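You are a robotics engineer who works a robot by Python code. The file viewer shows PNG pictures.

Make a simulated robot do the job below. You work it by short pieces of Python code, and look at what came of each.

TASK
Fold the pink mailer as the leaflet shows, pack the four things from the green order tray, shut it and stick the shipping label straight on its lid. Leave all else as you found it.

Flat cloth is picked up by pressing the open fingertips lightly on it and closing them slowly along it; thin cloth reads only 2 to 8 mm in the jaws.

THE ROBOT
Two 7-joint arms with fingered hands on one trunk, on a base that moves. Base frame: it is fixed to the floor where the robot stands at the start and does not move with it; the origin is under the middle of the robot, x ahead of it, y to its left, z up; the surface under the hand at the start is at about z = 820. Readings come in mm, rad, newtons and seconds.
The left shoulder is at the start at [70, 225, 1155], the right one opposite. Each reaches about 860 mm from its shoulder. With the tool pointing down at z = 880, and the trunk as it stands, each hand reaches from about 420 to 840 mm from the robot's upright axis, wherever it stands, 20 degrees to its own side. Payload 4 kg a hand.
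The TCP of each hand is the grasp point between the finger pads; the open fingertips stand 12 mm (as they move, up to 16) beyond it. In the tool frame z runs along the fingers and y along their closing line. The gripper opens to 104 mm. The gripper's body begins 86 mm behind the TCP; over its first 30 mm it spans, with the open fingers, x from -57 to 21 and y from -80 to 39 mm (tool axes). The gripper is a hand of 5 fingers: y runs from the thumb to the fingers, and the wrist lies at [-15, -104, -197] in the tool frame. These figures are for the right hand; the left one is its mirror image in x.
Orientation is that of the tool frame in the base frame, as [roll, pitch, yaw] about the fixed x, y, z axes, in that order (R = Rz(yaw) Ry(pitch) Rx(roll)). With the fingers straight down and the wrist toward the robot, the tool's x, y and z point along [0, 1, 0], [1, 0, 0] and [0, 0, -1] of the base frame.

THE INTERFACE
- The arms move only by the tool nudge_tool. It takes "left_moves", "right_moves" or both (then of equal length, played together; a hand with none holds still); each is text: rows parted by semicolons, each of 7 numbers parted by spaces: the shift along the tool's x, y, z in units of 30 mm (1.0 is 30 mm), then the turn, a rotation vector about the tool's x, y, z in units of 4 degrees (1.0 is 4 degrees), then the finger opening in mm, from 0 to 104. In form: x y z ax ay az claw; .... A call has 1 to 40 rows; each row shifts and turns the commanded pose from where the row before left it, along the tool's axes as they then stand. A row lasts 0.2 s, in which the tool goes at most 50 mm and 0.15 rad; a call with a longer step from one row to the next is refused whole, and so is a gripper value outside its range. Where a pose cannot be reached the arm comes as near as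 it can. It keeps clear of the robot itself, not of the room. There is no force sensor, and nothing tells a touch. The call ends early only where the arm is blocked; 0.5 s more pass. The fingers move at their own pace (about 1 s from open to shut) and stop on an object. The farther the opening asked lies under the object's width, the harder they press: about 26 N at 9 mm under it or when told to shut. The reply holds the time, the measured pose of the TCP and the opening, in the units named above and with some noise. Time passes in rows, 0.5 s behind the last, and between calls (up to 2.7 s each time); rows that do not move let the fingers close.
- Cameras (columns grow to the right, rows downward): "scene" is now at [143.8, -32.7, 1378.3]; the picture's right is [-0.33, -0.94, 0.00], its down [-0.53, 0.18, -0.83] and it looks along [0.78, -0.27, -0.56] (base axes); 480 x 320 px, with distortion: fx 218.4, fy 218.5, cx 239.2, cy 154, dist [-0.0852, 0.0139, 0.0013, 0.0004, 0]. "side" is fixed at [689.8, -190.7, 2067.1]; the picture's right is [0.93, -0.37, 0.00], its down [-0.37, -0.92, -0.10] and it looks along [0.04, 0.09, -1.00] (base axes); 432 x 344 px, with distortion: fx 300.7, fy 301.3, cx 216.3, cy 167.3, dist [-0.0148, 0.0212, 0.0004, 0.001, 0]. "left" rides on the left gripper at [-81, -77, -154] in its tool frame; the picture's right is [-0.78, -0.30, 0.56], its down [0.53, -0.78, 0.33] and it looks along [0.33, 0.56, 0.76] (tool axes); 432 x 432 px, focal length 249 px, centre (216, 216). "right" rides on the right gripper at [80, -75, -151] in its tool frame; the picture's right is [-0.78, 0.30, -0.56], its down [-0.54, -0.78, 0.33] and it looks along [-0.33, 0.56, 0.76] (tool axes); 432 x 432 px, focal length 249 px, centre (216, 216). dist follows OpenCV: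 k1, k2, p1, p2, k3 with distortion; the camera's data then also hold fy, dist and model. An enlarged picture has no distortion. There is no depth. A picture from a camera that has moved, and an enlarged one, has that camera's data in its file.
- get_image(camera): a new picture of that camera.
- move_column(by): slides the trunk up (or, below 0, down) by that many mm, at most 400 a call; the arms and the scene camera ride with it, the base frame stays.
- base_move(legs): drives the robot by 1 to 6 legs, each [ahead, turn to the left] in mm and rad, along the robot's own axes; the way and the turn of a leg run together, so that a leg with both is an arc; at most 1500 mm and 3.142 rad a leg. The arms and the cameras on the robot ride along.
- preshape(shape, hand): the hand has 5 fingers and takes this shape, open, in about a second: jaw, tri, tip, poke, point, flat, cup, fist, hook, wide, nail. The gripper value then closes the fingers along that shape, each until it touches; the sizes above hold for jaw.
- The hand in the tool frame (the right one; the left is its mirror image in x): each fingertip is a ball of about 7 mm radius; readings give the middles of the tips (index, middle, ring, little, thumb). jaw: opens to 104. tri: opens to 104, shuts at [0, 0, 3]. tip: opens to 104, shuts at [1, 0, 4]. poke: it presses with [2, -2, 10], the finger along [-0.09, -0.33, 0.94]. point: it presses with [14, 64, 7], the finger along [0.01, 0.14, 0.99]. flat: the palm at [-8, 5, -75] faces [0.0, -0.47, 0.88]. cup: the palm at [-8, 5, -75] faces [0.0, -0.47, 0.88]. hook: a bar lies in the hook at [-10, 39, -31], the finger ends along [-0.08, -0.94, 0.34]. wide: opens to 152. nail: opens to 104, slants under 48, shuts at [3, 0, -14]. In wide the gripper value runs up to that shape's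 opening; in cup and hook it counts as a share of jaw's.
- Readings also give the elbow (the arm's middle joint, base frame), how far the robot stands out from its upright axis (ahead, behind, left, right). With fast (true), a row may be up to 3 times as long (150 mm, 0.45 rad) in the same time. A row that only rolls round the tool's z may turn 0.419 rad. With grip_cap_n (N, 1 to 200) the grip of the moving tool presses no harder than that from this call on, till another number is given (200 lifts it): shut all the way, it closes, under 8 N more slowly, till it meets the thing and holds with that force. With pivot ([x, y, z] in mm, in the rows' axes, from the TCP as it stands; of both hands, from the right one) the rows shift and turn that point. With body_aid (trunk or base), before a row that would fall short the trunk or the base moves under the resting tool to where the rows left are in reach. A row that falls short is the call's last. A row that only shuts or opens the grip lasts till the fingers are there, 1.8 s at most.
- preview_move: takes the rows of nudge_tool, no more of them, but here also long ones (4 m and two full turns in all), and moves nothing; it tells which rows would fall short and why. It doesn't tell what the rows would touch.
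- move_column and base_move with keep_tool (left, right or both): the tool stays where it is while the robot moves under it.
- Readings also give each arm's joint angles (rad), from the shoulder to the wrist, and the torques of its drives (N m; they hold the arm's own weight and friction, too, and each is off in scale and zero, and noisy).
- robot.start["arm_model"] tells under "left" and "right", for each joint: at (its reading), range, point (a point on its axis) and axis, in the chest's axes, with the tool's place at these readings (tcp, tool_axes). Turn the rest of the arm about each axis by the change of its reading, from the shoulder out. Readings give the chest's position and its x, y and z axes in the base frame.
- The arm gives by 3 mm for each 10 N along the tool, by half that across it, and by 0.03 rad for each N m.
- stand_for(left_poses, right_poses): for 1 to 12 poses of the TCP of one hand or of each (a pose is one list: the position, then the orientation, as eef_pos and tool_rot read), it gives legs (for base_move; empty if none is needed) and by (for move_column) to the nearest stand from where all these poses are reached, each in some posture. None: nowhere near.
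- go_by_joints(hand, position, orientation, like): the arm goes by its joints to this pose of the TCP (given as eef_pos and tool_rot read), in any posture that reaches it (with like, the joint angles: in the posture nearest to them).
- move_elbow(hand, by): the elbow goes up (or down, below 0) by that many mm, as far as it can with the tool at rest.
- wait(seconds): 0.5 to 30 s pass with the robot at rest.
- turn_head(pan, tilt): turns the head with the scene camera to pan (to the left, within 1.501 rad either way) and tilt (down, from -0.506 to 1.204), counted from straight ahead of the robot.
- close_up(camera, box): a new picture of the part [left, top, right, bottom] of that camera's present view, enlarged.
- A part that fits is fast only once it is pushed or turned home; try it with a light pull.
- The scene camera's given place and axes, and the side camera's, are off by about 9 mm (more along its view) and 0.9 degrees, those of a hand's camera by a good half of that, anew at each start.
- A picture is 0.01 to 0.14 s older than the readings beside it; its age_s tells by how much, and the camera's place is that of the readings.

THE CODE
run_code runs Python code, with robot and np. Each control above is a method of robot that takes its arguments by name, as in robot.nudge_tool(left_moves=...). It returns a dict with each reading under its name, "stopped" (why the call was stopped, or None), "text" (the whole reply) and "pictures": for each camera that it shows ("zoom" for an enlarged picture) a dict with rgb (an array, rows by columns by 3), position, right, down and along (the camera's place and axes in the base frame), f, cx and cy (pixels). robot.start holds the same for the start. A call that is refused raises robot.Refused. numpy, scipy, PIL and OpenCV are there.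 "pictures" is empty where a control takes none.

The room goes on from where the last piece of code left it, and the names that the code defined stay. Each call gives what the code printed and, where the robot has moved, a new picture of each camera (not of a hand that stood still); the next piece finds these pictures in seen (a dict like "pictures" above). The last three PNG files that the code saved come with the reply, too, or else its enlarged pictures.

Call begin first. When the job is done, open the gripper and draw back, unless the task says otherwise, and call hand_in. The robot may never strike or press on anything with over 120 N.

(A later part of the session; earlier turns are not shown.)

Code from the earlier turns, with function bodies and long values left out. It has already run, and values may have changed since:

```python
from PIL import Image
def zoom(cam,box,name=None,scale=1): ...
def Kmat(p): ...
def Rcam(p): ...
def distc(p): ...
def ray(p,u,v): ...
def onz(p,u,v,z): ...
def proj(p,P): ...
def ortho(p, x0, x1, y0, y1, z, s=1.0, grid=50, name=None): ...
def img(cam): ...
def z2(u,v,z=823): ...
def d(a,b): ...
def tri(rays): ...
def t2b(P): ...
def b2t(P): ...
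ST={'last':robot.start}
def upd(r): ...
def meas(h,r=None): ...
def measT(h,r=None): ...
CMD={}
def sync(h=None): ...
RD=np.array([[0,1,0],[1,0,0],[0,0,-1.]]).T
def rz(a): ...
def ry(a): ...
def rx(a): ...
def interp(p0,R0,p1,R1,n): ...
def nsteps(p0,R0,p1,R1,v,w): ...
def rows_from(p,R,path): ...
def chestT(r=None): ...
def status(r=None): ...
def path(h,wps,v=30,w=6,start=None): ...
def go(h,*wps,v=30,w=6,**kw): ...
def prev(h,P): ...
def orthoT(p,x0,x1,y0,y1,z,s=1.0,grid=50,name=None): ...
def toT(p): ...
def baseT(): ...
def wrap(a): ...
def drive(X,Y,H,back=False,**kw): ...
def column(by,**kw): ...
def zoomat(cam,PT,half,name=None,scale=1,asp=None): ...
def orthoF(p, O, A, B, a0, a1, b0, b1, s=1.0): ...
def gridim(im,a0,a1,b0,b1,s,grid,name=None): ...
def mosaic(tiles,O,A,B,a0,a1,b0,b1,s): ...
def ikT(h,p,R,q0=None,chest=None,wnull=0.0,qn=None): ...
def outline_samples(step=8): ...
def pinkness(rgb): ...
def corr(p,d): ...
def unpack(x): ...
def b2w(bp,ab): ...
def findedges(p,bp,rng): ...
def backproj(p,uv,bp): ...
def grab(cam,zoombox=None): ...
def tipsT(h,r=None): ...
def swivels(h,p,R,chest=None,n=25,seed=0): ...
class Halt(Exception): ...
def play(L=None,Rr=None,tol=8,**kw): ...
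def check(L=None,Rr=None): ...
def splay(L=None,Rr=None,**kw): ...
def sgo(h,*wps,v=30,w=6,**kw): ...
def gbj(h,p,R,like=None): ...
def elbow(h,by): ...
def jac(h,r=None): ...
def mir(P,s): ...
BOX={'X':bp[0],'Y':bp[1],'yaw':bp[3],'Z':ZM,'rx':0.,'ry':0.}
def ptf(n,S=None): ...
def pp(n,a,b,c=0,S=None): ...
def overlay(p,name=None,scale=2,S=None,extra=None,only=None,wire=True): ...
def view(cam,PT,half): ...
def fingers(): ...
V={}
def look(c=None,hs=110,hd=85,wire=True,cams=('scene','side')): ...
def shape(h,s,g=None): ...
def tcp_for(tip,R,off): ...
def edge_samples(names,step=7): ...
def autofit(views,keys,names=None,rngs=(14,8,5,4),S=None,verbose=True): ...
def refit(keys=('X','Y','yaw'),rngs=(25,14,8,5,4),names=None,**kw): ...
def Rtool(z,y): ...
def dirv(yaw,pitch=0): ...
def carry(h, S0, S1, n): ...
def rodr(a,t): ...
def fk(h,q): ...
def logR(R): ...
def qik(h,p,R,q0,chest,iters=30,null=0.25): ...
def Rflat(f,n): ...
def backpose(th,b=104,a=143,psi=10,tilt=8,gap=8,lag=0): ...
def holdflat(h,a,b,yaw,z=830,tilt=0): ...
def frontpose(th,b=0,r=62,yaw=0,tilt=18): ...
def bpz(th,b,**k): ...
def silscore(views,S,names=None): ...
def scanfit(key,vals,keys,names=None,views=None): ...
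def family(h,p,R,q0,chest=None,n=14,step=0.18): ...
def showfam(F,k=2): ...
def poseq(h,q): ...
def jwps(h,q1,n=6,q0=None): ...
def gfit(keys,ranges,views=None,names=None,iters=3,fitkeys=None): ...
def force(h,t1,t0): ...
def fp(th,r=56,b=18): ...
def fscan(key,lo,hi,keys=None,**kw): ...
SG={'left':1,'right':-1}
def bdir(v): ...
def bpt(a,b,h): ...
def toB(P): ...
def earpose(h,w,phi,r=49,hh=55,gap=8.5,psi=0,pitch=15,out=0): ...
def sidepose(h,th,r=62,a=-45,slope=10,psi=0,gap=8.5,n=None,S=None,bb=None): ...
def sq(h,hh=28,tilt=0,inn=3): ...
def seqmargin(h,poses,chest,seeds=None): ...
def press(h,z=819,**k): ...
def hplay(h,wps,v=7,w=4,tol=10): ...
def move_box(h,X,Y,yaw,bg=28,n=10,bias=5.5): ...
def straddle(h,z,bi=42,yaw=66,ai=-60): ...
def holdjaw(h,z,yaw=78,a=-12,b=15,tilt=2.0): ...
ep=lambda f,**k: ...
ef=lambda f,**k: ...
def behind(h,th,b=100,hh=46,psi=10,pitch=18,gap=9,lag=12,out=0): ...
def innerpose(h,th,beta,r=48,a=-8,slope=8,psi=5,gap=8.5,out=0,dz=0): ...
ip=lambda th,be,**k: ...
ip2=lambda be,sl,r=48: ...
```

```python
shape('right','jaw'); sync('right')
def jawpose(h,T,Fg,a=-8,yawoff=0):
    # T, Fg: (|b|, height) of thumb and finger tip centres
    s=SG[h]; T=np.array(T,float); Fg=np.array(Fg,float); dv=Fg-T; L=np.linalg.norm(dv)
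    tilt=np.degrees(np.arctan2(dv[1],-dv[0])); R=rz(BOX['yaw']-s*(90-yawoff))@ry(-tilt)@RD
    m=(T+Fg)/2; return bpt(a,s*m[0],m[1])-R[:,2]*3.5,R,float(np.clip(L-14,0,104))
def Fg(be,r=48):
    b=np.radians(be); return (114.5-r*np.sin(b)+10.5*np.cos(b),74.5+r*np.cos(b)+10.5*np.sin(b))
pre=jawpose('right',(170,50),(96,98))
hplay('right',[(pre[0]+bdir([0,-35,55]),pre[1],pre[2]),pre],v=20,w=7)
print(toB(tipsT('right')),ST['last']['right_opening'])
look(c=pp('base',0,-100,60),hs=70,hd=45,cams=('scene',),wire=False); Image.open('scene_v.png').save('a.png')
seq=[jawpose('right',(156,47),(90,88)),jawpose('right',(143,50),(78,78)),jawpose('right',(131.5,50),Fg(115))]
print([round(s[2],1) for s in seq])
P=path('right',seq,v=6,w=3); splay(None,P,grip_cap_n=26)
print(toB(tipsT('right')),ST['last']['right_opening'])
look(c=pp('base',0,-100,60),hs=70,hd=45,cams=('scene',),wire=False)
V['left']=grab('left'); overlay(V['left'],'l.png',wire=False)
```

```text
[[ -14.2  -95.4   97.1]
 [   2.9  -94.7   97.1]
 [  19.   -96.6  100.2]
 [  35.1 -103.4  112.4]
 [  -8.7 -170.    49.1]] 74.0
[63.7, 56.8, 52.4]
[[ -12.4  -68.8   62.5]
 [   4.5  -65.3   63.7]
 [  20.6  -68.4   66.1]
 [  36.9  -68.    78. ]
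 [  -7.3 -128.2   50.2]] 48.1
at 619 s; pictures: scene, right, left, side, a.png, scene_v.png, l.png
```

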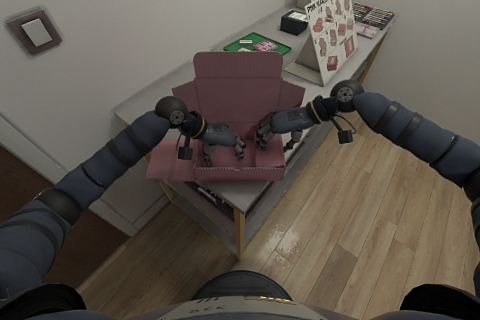

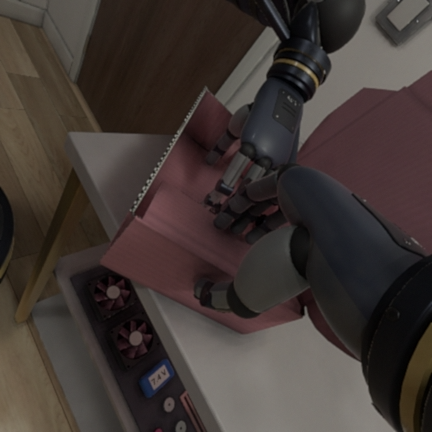

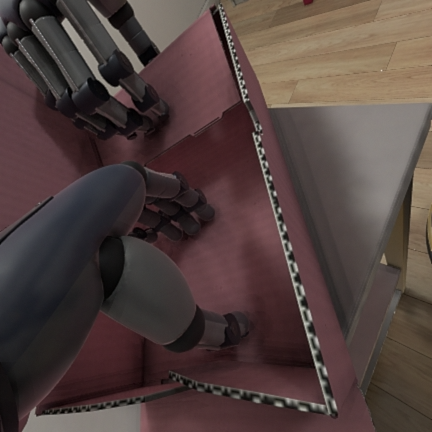

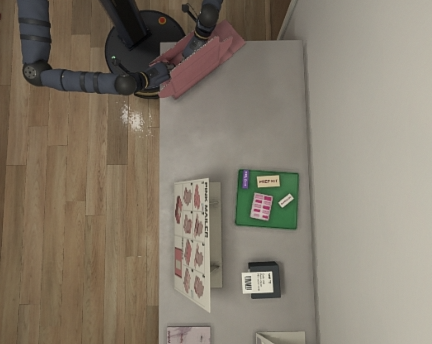

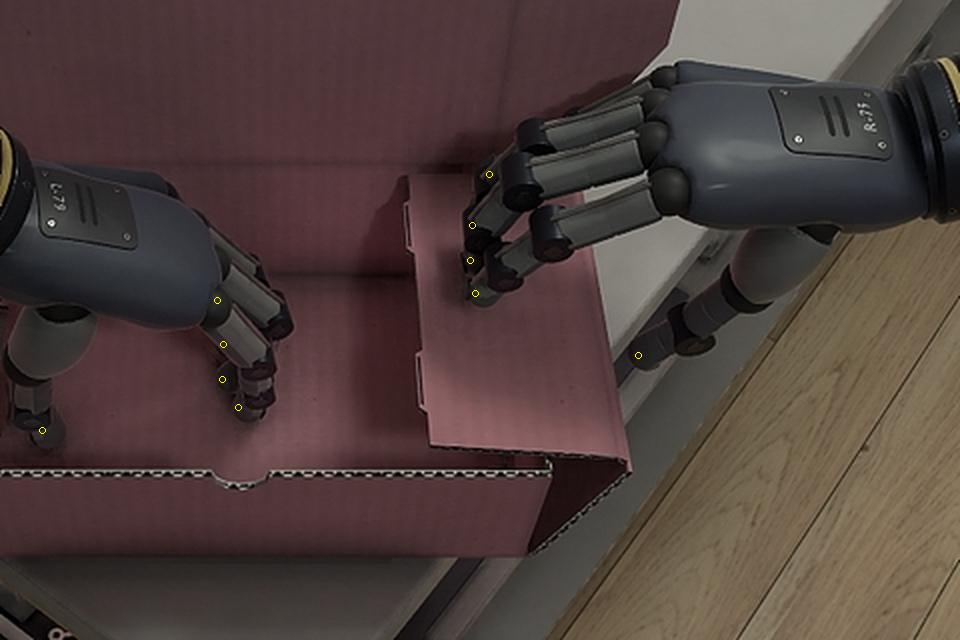

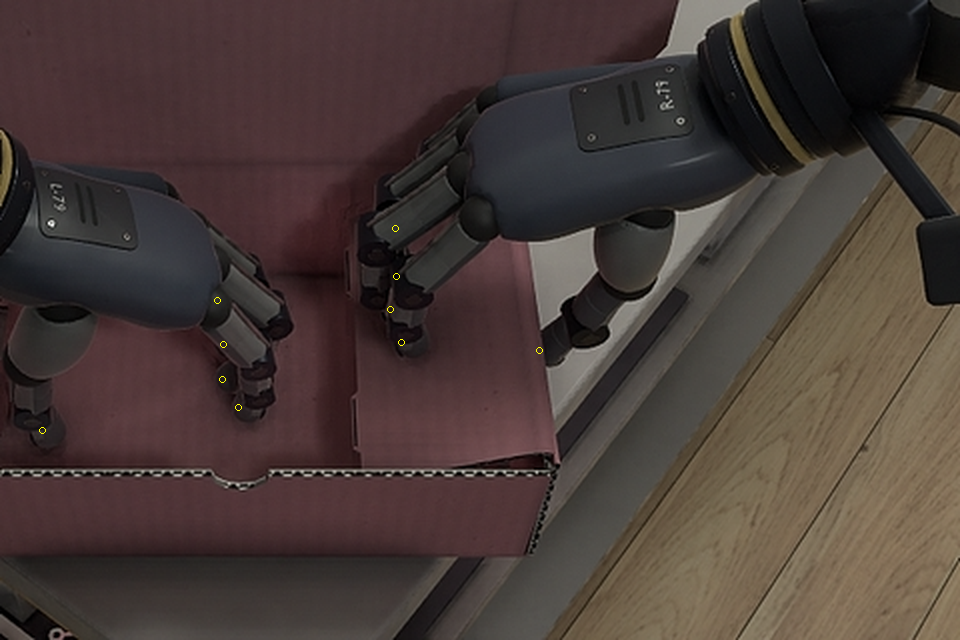

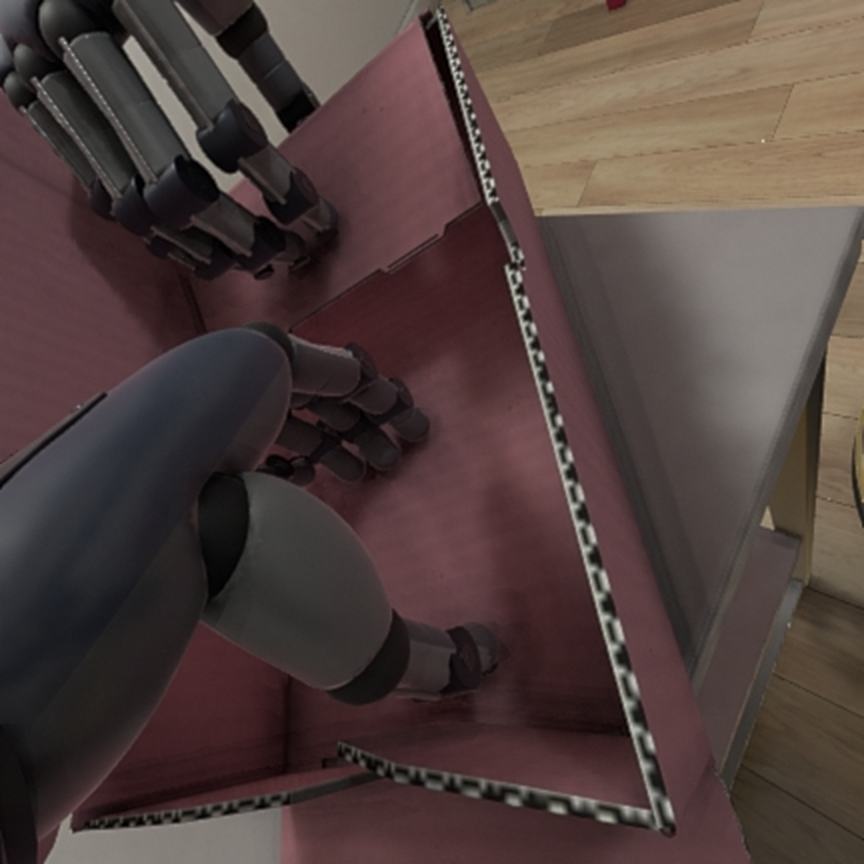

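```python
seq=[jawpose('right',(131.5,hT),Fg(be)) for be,hT in ((128,45),(138,41),(146,37),(153,34),(160,31),(166,29))]
print([round(s[2],1) for s in seq])
P=path('right',seq,v=20,w=8); P=[x for p_ in P for x in (p_,p_)]
splay(None,P)
print(toB(tipsT('right')),ST['last']['right_opening'],measT('right')[0]-CMD['right'][0])
look(c=pp('base',0,-100,60),hs=70,hd=45,cams=('scene',),wire=False)
def lz(h,PT,half=90,name='l.png'):
    V[h]=view(h,PT,half); overlay(V[h],name,wire=False)
lz('left',bpt(-10,-110,25),110)
```

```text
[47.8, 43.1, 38.7, 34.2, 29.3, 24.8]
[[ -13.3  -94.6   35.5]
 [   4.2  -93.2   35.2]
 [  19.7  -94.5   38.2]
 [  35.5  -95.5   51.2]
 [  -7.  -127.3   35.3]] 25.8 [ 0.1 -1.   4.4]
at 622 s; pictures: scene, right, side, scene_v.png, l.png
```

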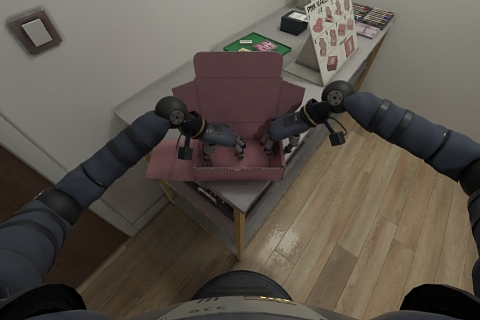

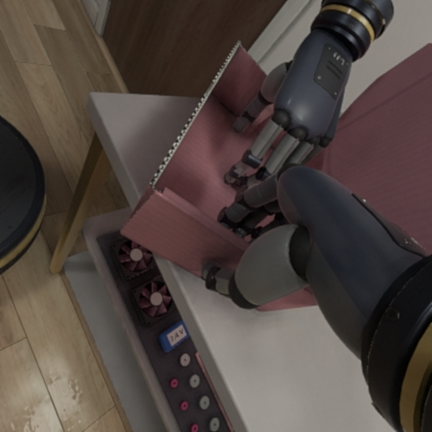

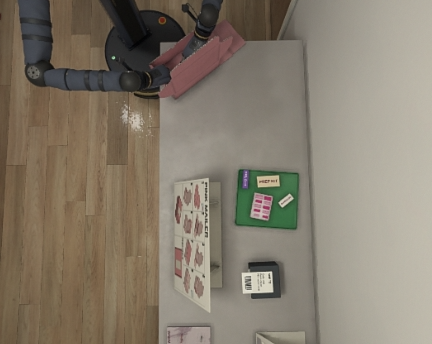

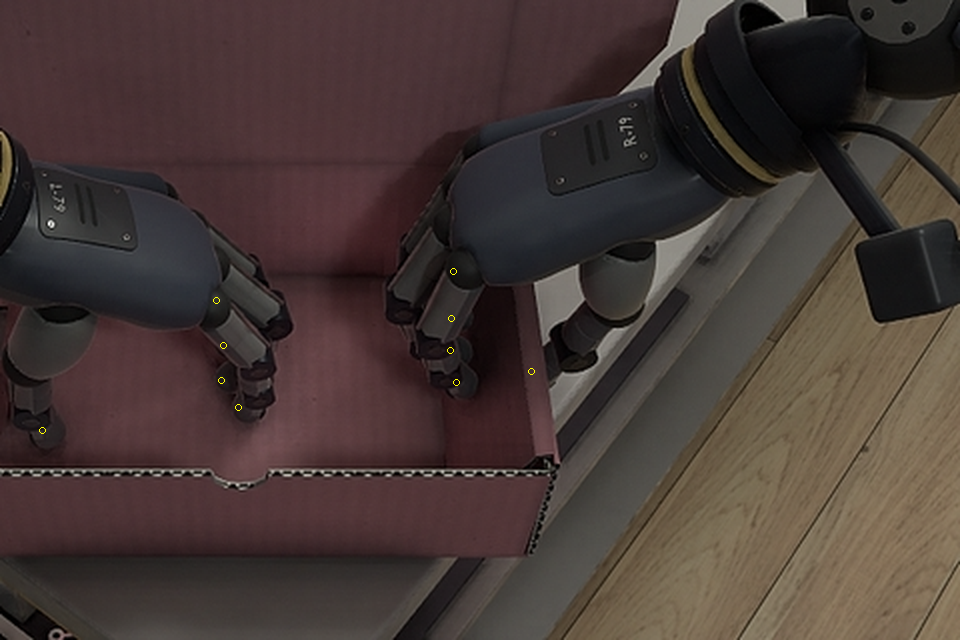

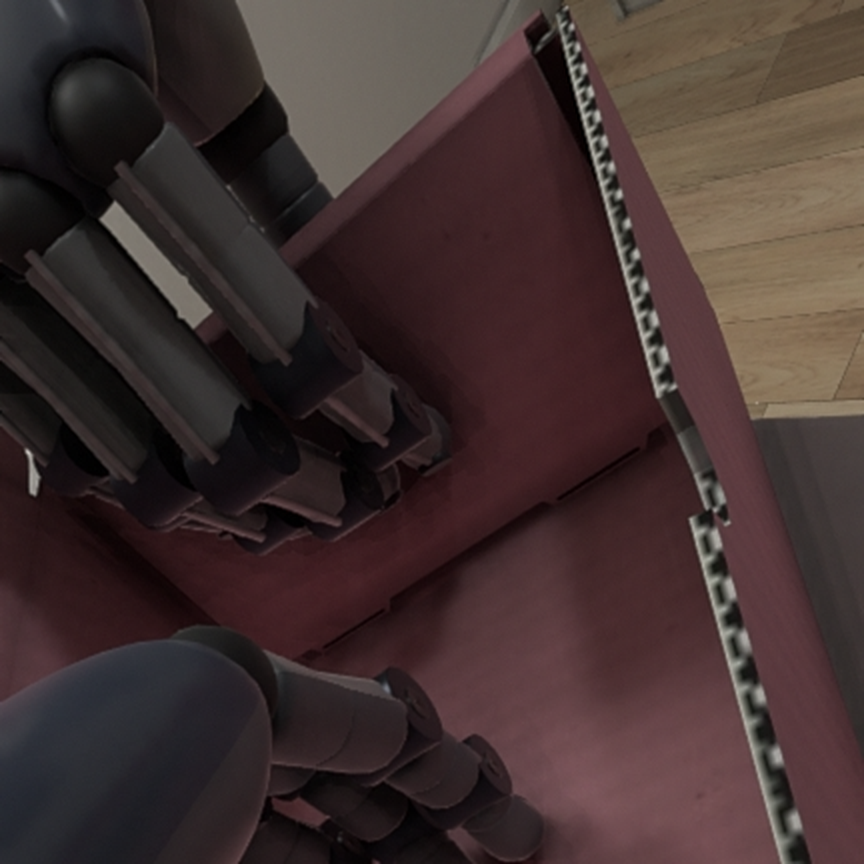

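```python
seq=[jawpose('right',(130,30),(98,30)),jawpose('right',(129,30),(102,30)),jawpose('right',(127,30),(106,30))]
P=path('right',seq,v=20,w=8); P=[x for p_ in P for x in (p_,p_)]
splay(None,P); print(toB(tipsT('right')),ST['last']['right_opening'])
go('right',(None,None,0)); print(toB(tipsT('right')),ST['last']['right_opening'],measT('right')[0]-CMD['right'][0])
lz('left',bpt(-10,-110,15),80,'a.png')
robot.wait(seconds=3)
go('right',(None,None,36)); print(toB(tipsT('right')),ST['last']['right_opening'])
look(c=pp('base',0,-100,60),hs=70,hd=45,cams=('scene',),wire=False)
lz('left',bpt(-10,-110,15),80)
```

```text
[[ -14.5  -96.3   33. ]
 [   2.5  -95.7   32.6]
 [  19.1  -96.2   36.8]
 [  34.5  -96.8   48.3]
 [  -8.9 -127.8   33.1]] 21.3
[[ -14.5  -96.3   33. ]
 [   2.5  -95.7   32.6]
 [  19.1  -96.2   36.8]
 [  34.5  -96.8   48.3]
 [  -8.9 -127.8   33.1]] 21.3 [2.  2.2 2.4]
[[ -14.1  -87.3   29.5]
 [   3.7  -86.6   30. ]
 [  19.8  -88.8   34. ]
 [  34.8  -88.    45.5]
 [  -7.1 -140.    30.2]] 36.5
at 628 s; pictures: scene, right, side, a.png, scene_v.png, l.png
```

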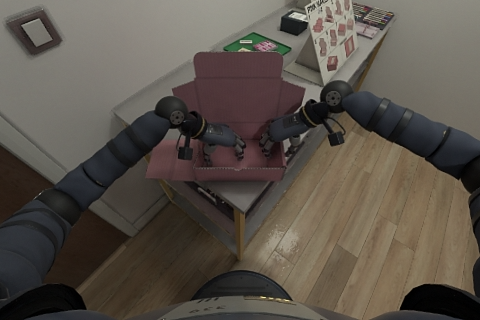

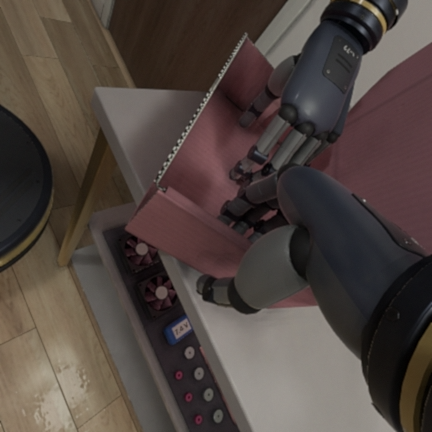

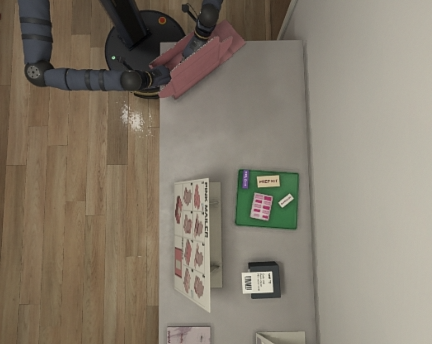

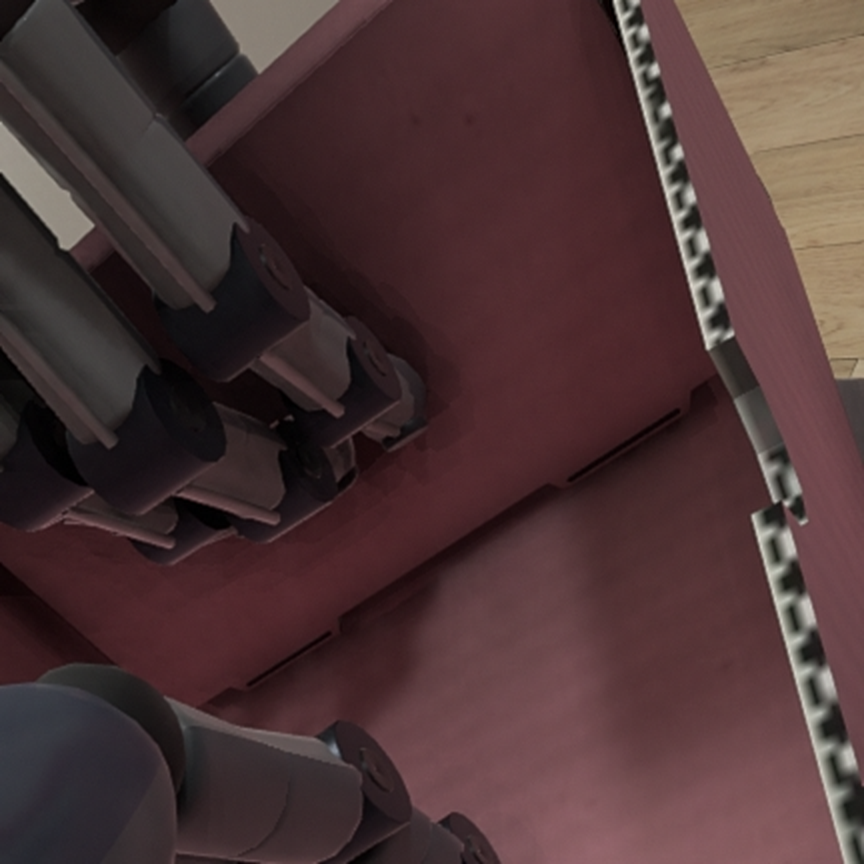

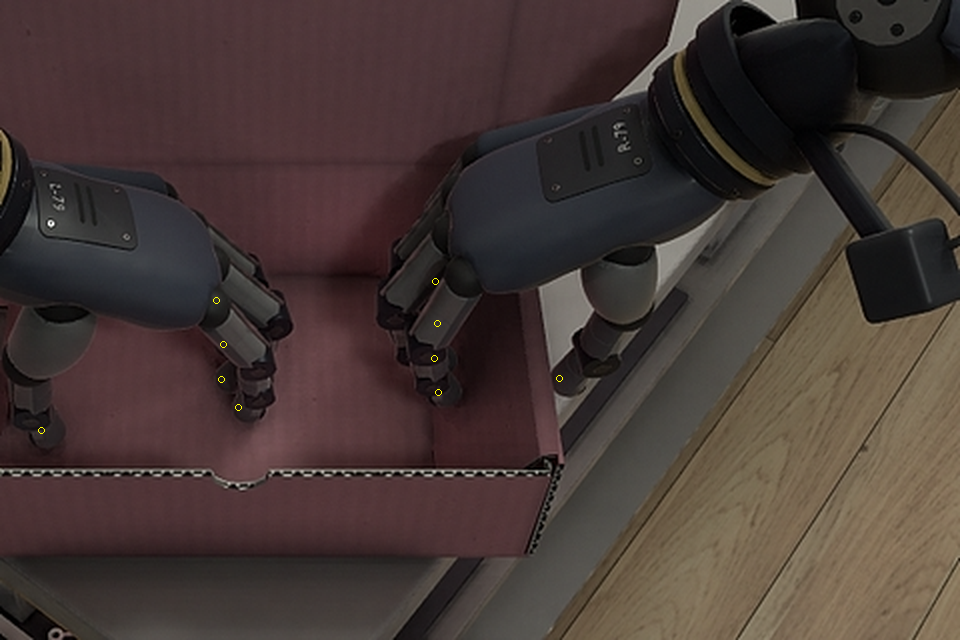

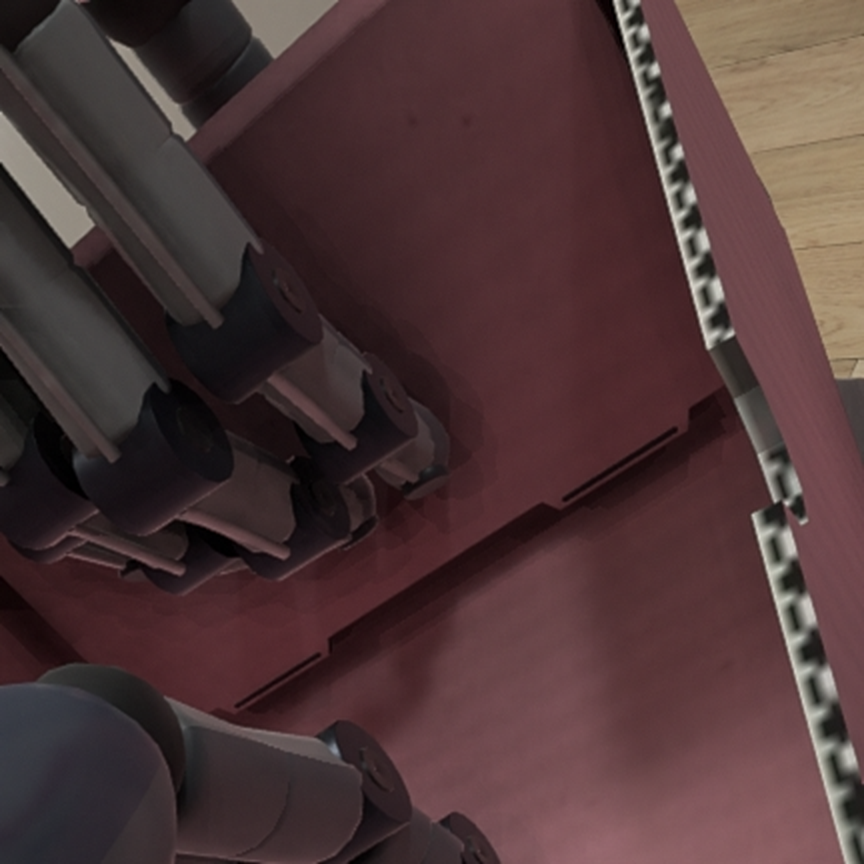

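```python
seq=[jawpose('right',(136,24),(80,26)),jawpose('right',(135,13),(82,15))]
hplay('right',seq,v=5); print(toB(tipsT('right')),ST['last']['right_opening'],measT('right')[0]-CMD['right'][0])
seq=[jawpose('right',(131,13),(87,15)),jawpose('right',(129,14),(93,16)),jawpose('right',(127,15),(99,17.5)),jawpose('right',(125,16),(106,18.5))]
P=path('right',seq,v=20,w=8); P=[x for p_ in P for x in (p_,p_)]
splay(None,P,grip_cap_n=200); print(toB(tipsT('right')),ST['last']['right_opening'],measT('right')[0]-CMD['right'][0])
go('right',(None,None,0)); print(toB(tipsT('right')),ST['last']['right_opening'],measT('right')[0]-CMD['right'][0])
look(c=pp('base',0,-100,60),hs=70,hd=45,cams=('scene',),wire=False)
lz('left',bpt(-10,-110,15),80)
```

```text
[[ -12.9  -81.6   14.6]
 [   4.1  -81.8   14.4]
 [  21.3  -82.3   18.2]
 [  36.3  -79.8   30.6]
 [  -7.1 -136.3   12.8]] 38.8 [ 0.4 -1.2 -0.2]
[[ -12.6 -108.    13.7]
 [   4.3 -108.    13.6]
 [  19.  -107.4   17.6]
 [  36.8 -107.9   27.9]
 [  -9.  -127.6   13.2]] 12.2 [-2.4 -2.5 -5.7]
[[ -11.9 -109.8   13.2]
 [   4.2 -107.8   13.9]
 [  18.9 -107.3   17.9]
 [  35.7 -108.2   27.6]
 [  -6.9 -127.5   13. ]] 10.7 [-2.4 -2.4 -5.4]
at 632 s; pictures: scene, right, side, scene_v.png, l.png
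```

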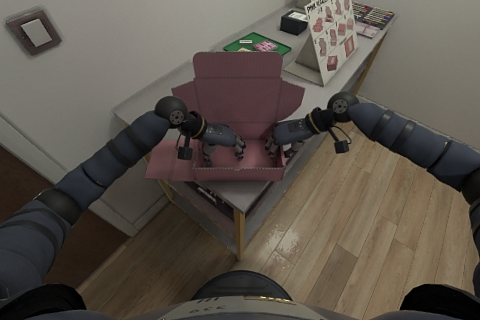

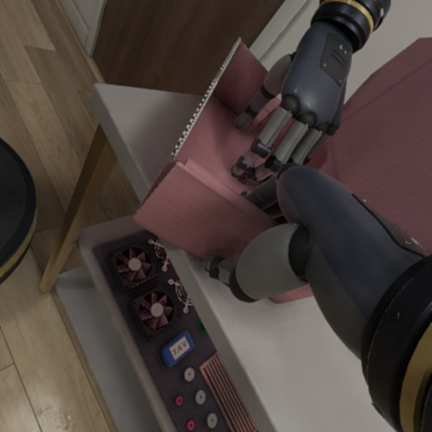

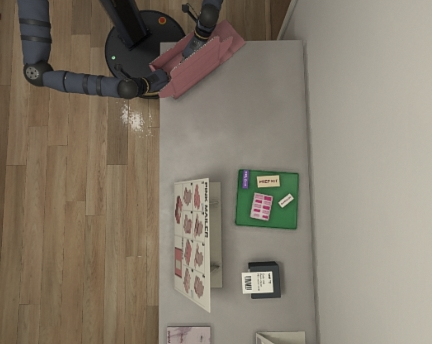

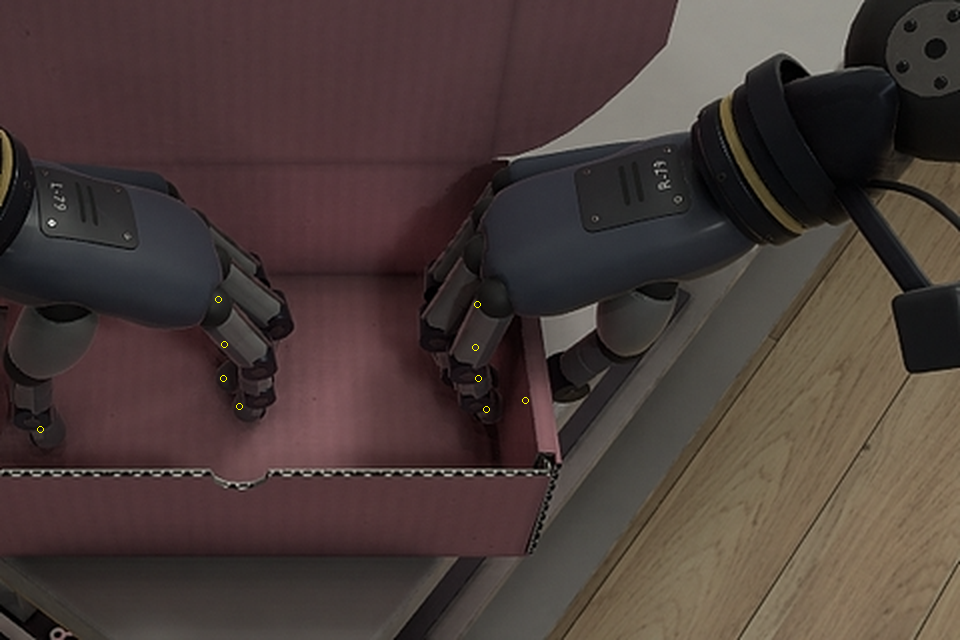

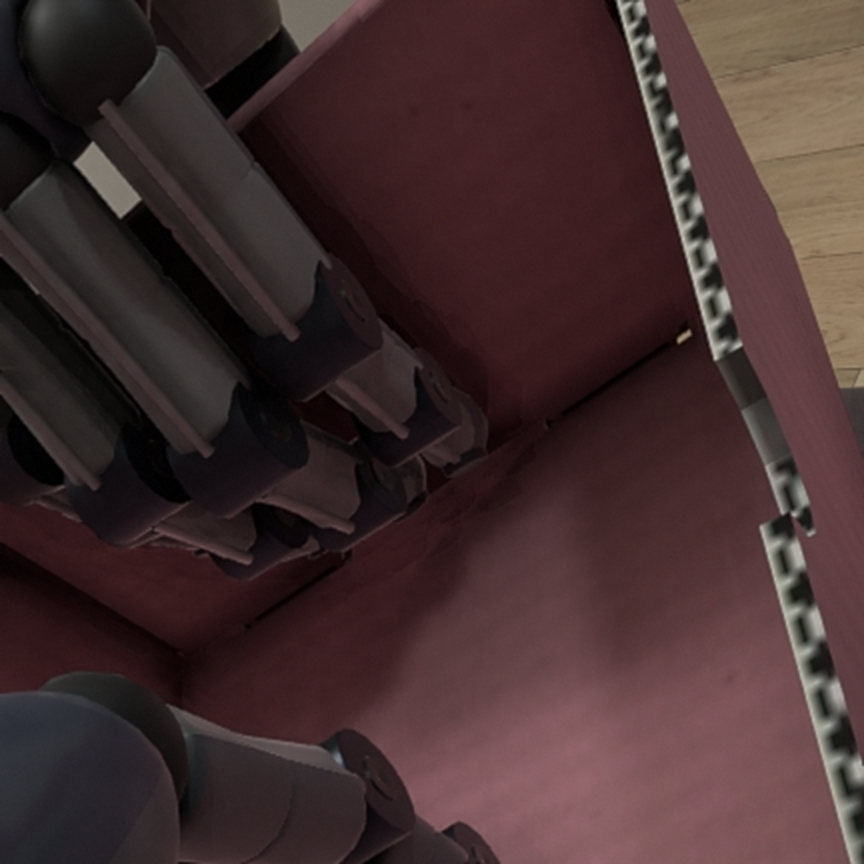

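```python
p,R,_=CMD['right']; m=measT('right')[0]
sgo('right',(m+[0,0,-3],R),v=3); print(toB(tipsT('right')),ST['last']['right_opening'])
robot.wait(seconds=2)
sgo('right',(m,R),v=3)
go('right',(None,None,44))
sgo('right',(m+[0,0,100],R),v=15); sgo('right',(m+bdir([-20,-130,150]),R),v=25)
BOX.update(SR=90,PR=90,IR=90,EFR=90,EBR=90,F=87)
look(c=pp('base',0,-100,40),hs=60,hd=40,wire=False)
lz('left',bpt(-10,-110,15),80)
```

```text
[[ -11.7 -110.3   12.7]
 [   4.4 -108.2   13.5]
 [  19.  -108.    16.7]
 [  35.8 -108.4   27.5]
 [  -8.4 -127.    13.6]] 11.0
at 640 s; pictures: scene, right, side, scene_v.png, side_v.png, l.png
```

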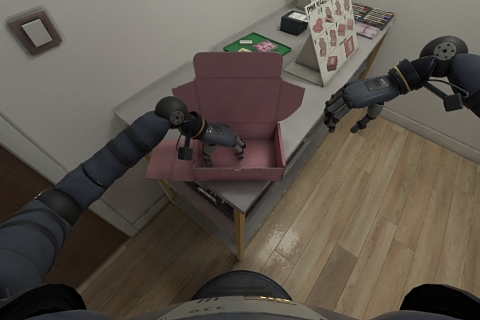

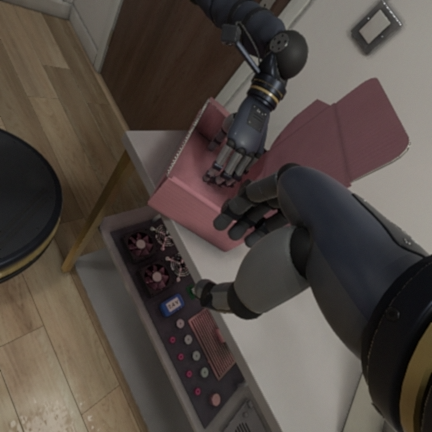

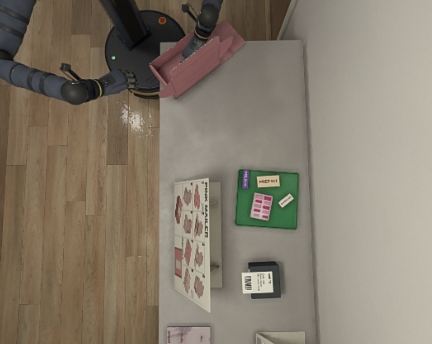

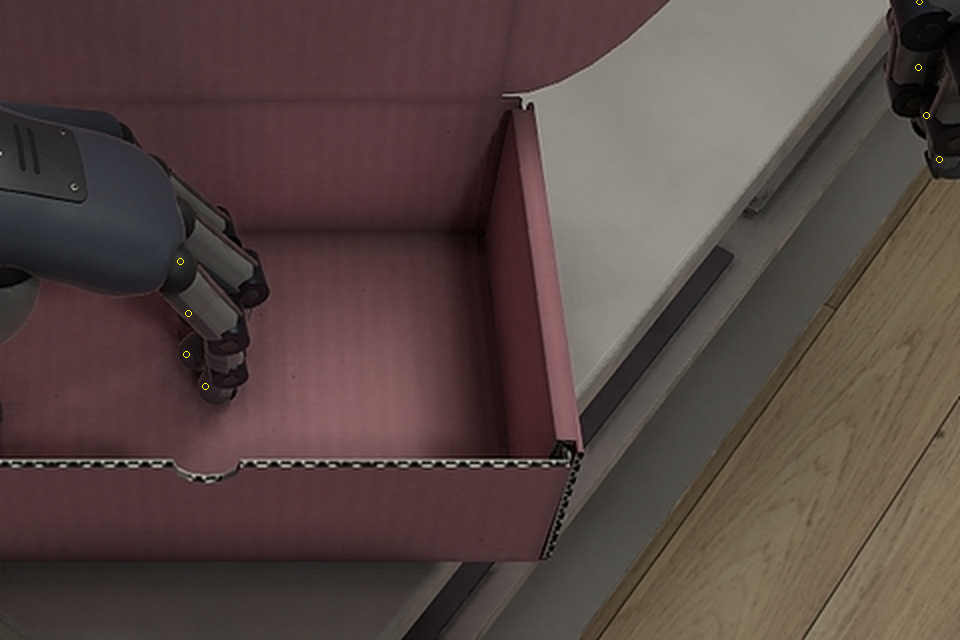

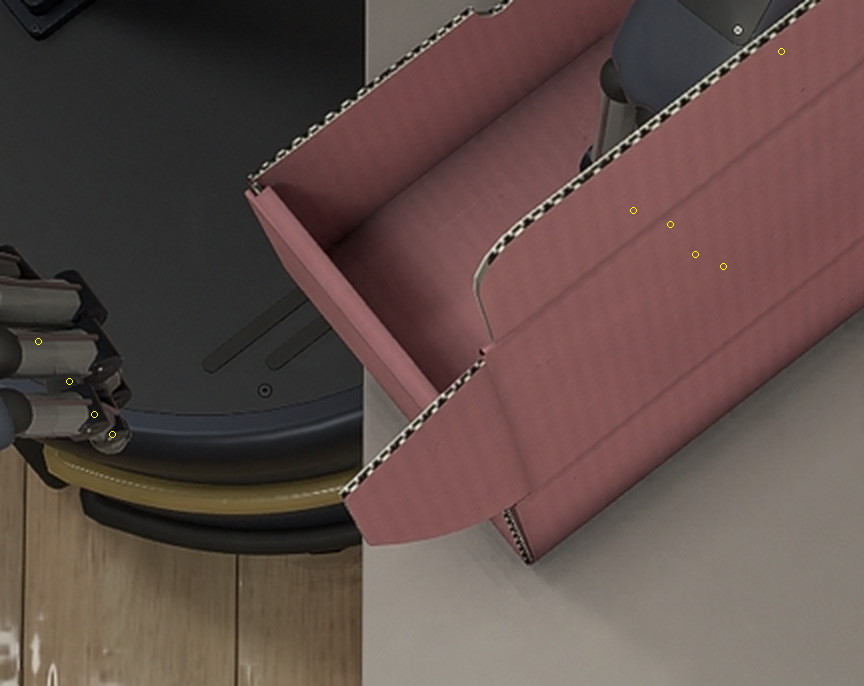

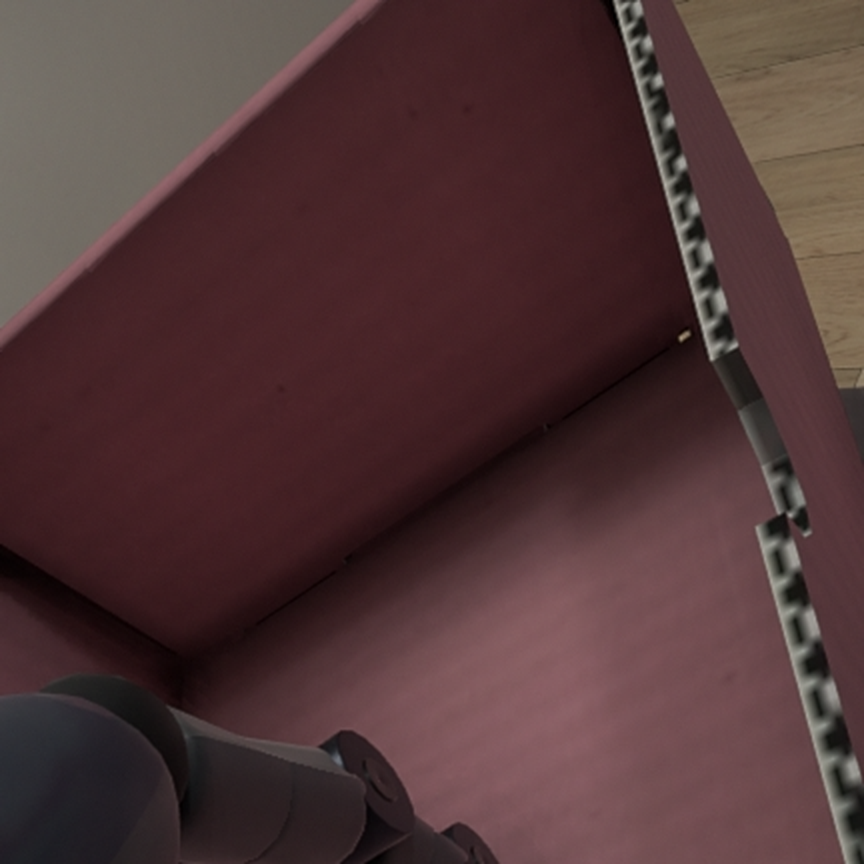

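```python
p,R,_=CMD['left']; sgo('left',(p+[0,0,25],R,None,6),(p+[0,0,125],R,None,15),(p+bdir([-15,260,150]),R,None,30),tol=20)
shape('left','flat'); sync()
look(c=pp('base',0,0,60),hs=150,hd=90); gfit(['X','Y','yaw','F','B'],[3,3,2,4,3],iters=1)
p,R=holdjaw('right',833,b=45,tilt=0.5)
sgo('right',(p+[0,0,125],R,70),(p+[0,0,15],R,None,15),v=25)
hplay('left',[innerpose('left',0,0,out=70,dz=60,psi=14,a=-18),innerpose('left',0,0,out=55,dz=-18,psi=14,a=-18),innerpose('left',0,0,dz=-18,psi=12,a=-18)],v=20,w=7)
status(); print(toB(tipsT('left')),tipsT('left'),toB(tipsT('right')))
look(c=pp('base',0,60,40),hs=140,hd=80)
```

```text
{'X': 104.7, 'Y': -115.4, 'yaw': -52.1, 'F': 87.9, 'B': 86.9} n [273, 206] med 0.4
t 654.0 stopped: None
L [342.7 128.1 741.9] err [ 0.1 -0.6  0. ] [-0.1  0.2 -0.1] open 95.9 flat q [ 0.23  0.87 -0.32  1.24  1.95 -1.33 -1.68] elb [250. 459. 974.]
R [  62.5 -131.   849.7] err [0.7 2.6 1.7] [ 0.  -0.1  0.3] open 68.1 jaw q [ 1.1   0.65 -1.36  1.77  1.4  -0.95 -0.35] elb [-333. -227. 1058.]
chest [-206.1  273.7 1179.7] hd -51.8
[[-39.8 255.6 -24.5]
 [-16.1 249.4 -26.5]
 [  3.7 262.3 -23.4]
 [ 19.2 292.9 -23.9]
 [-77.7 293.7 -17. ]] [[281.7  73.2 798. ]
 [291.4  50.7 796. ]
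 [313.8  43.  799.1]
 [347.5  49.6 798.6]
 [288.5 126.6 805.5]] [[-11.2  -0.7  22.5]
 [  5.9  -3.6  22.8]
 [ 22.3  -6.   27.1]
 [ 38.   -7.5  40.2]
 [-22.5 -84.5  24.5]]
at 654 s; pictures: scene, right, left, side, scene_v.png, side_v.png
```

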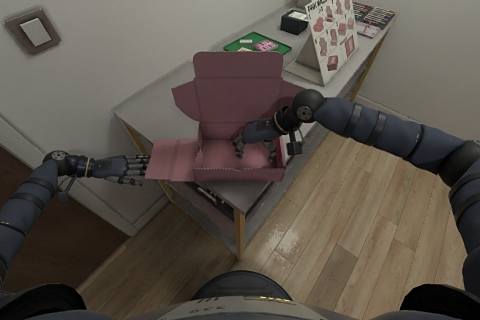

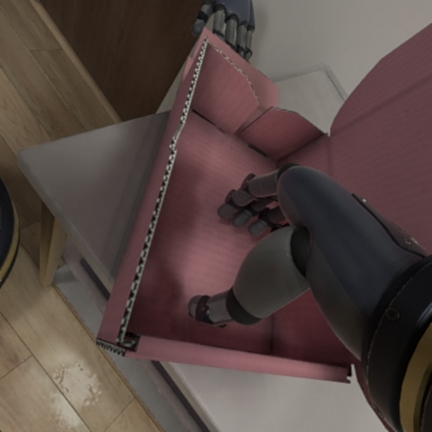

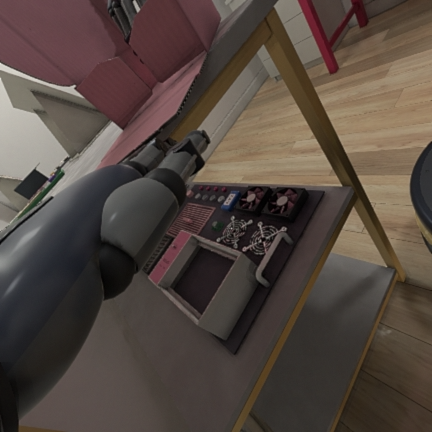

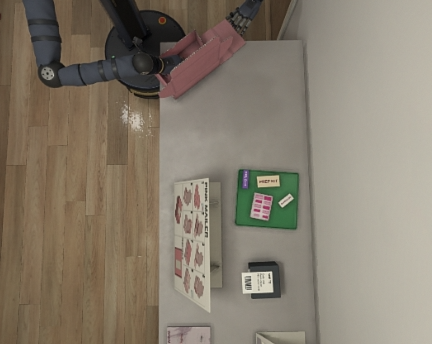

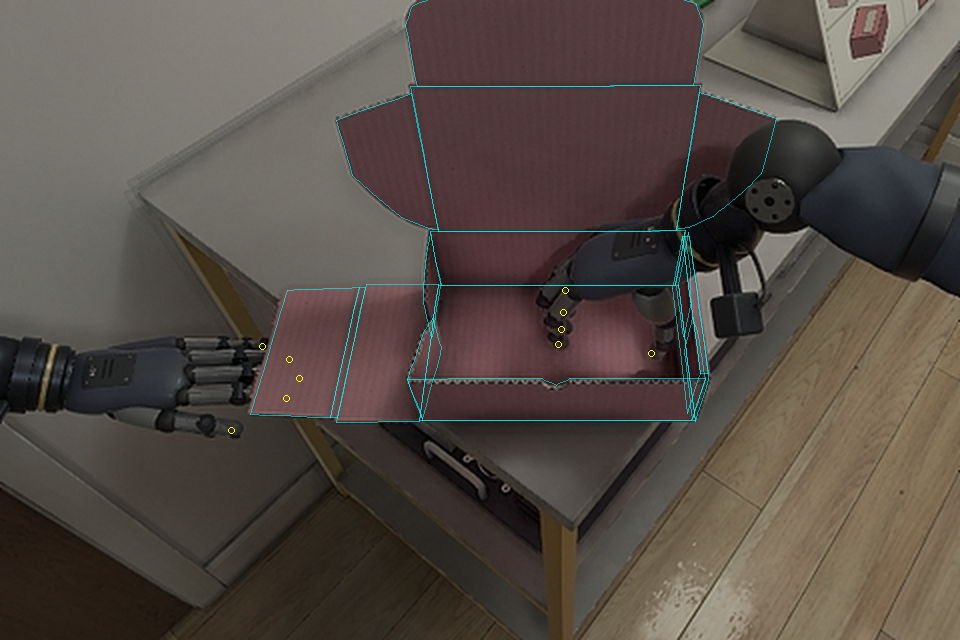

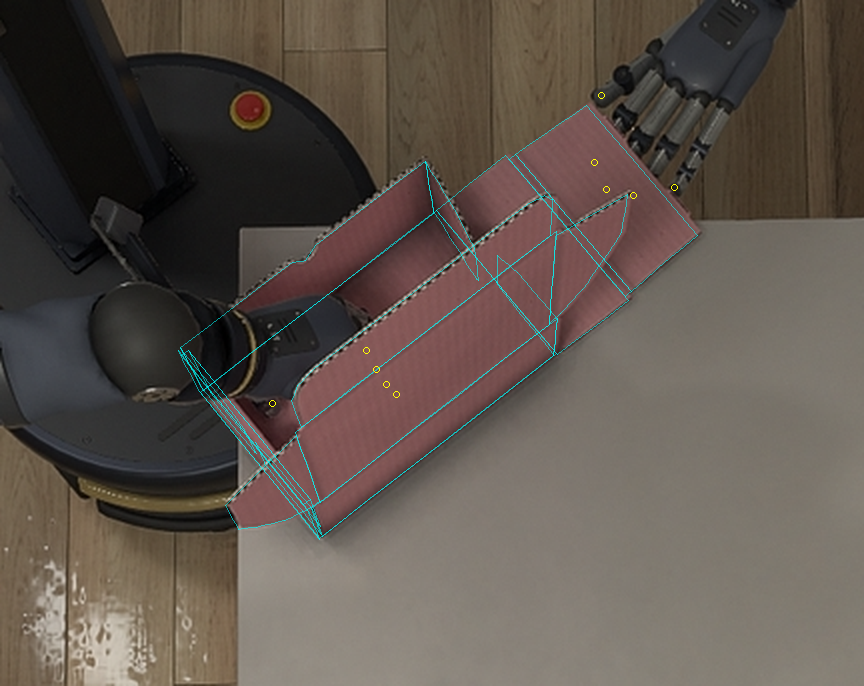

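```python
press('right',818,b=45,tilt=1.0)
ip=lambda th,be,**k: innerpose('left',th,be,slope=8+0.33*(th+be) if th+be<115 else 46+(th+be-115)*0.17,psi=8,a=-18+10*min(1,th/40),**k)
hplay('left',[ip(0,0)]+[ip(t,min(20,t)) for t in range(5,56,10)]+[ip(65,22),ip(75,24),ip(85,26),ip(90,32)],v=8)
BOX.update(SL=90,PL=16,IL=16)
look(c=pp('base',0,100,60),hs=70,hd=45,cams=('scene',)); Image.open('scene_v.png').save('a.png')
hplay('left',[ip(90,45),ip(90,60),ip(90,75),ip(90,90)],v=8)
BOX.update(SL=90,PL=45,IL=45)
look(c=pp('base',0,100,60),hs=70,hd=45,cams=('scene',)); print(toB(tipsT('left')))
lz('right',bpt(0,110,45),130)
```

```text
hold [-3.7  0.  27. ] [ 8.4  9.9 12.4 24.8  8. ]
[[-27.8  75.7  95.6]
 [ -4.3  65.3  89.7]
 [ 15.9  75.4  97.7]
 [ 35.7  95.1 117.9]
 [-60.2  92.1 137.6]]
at 668 s; pictures: scene, right, left, side, a.png, scene_v.png, l.png
```

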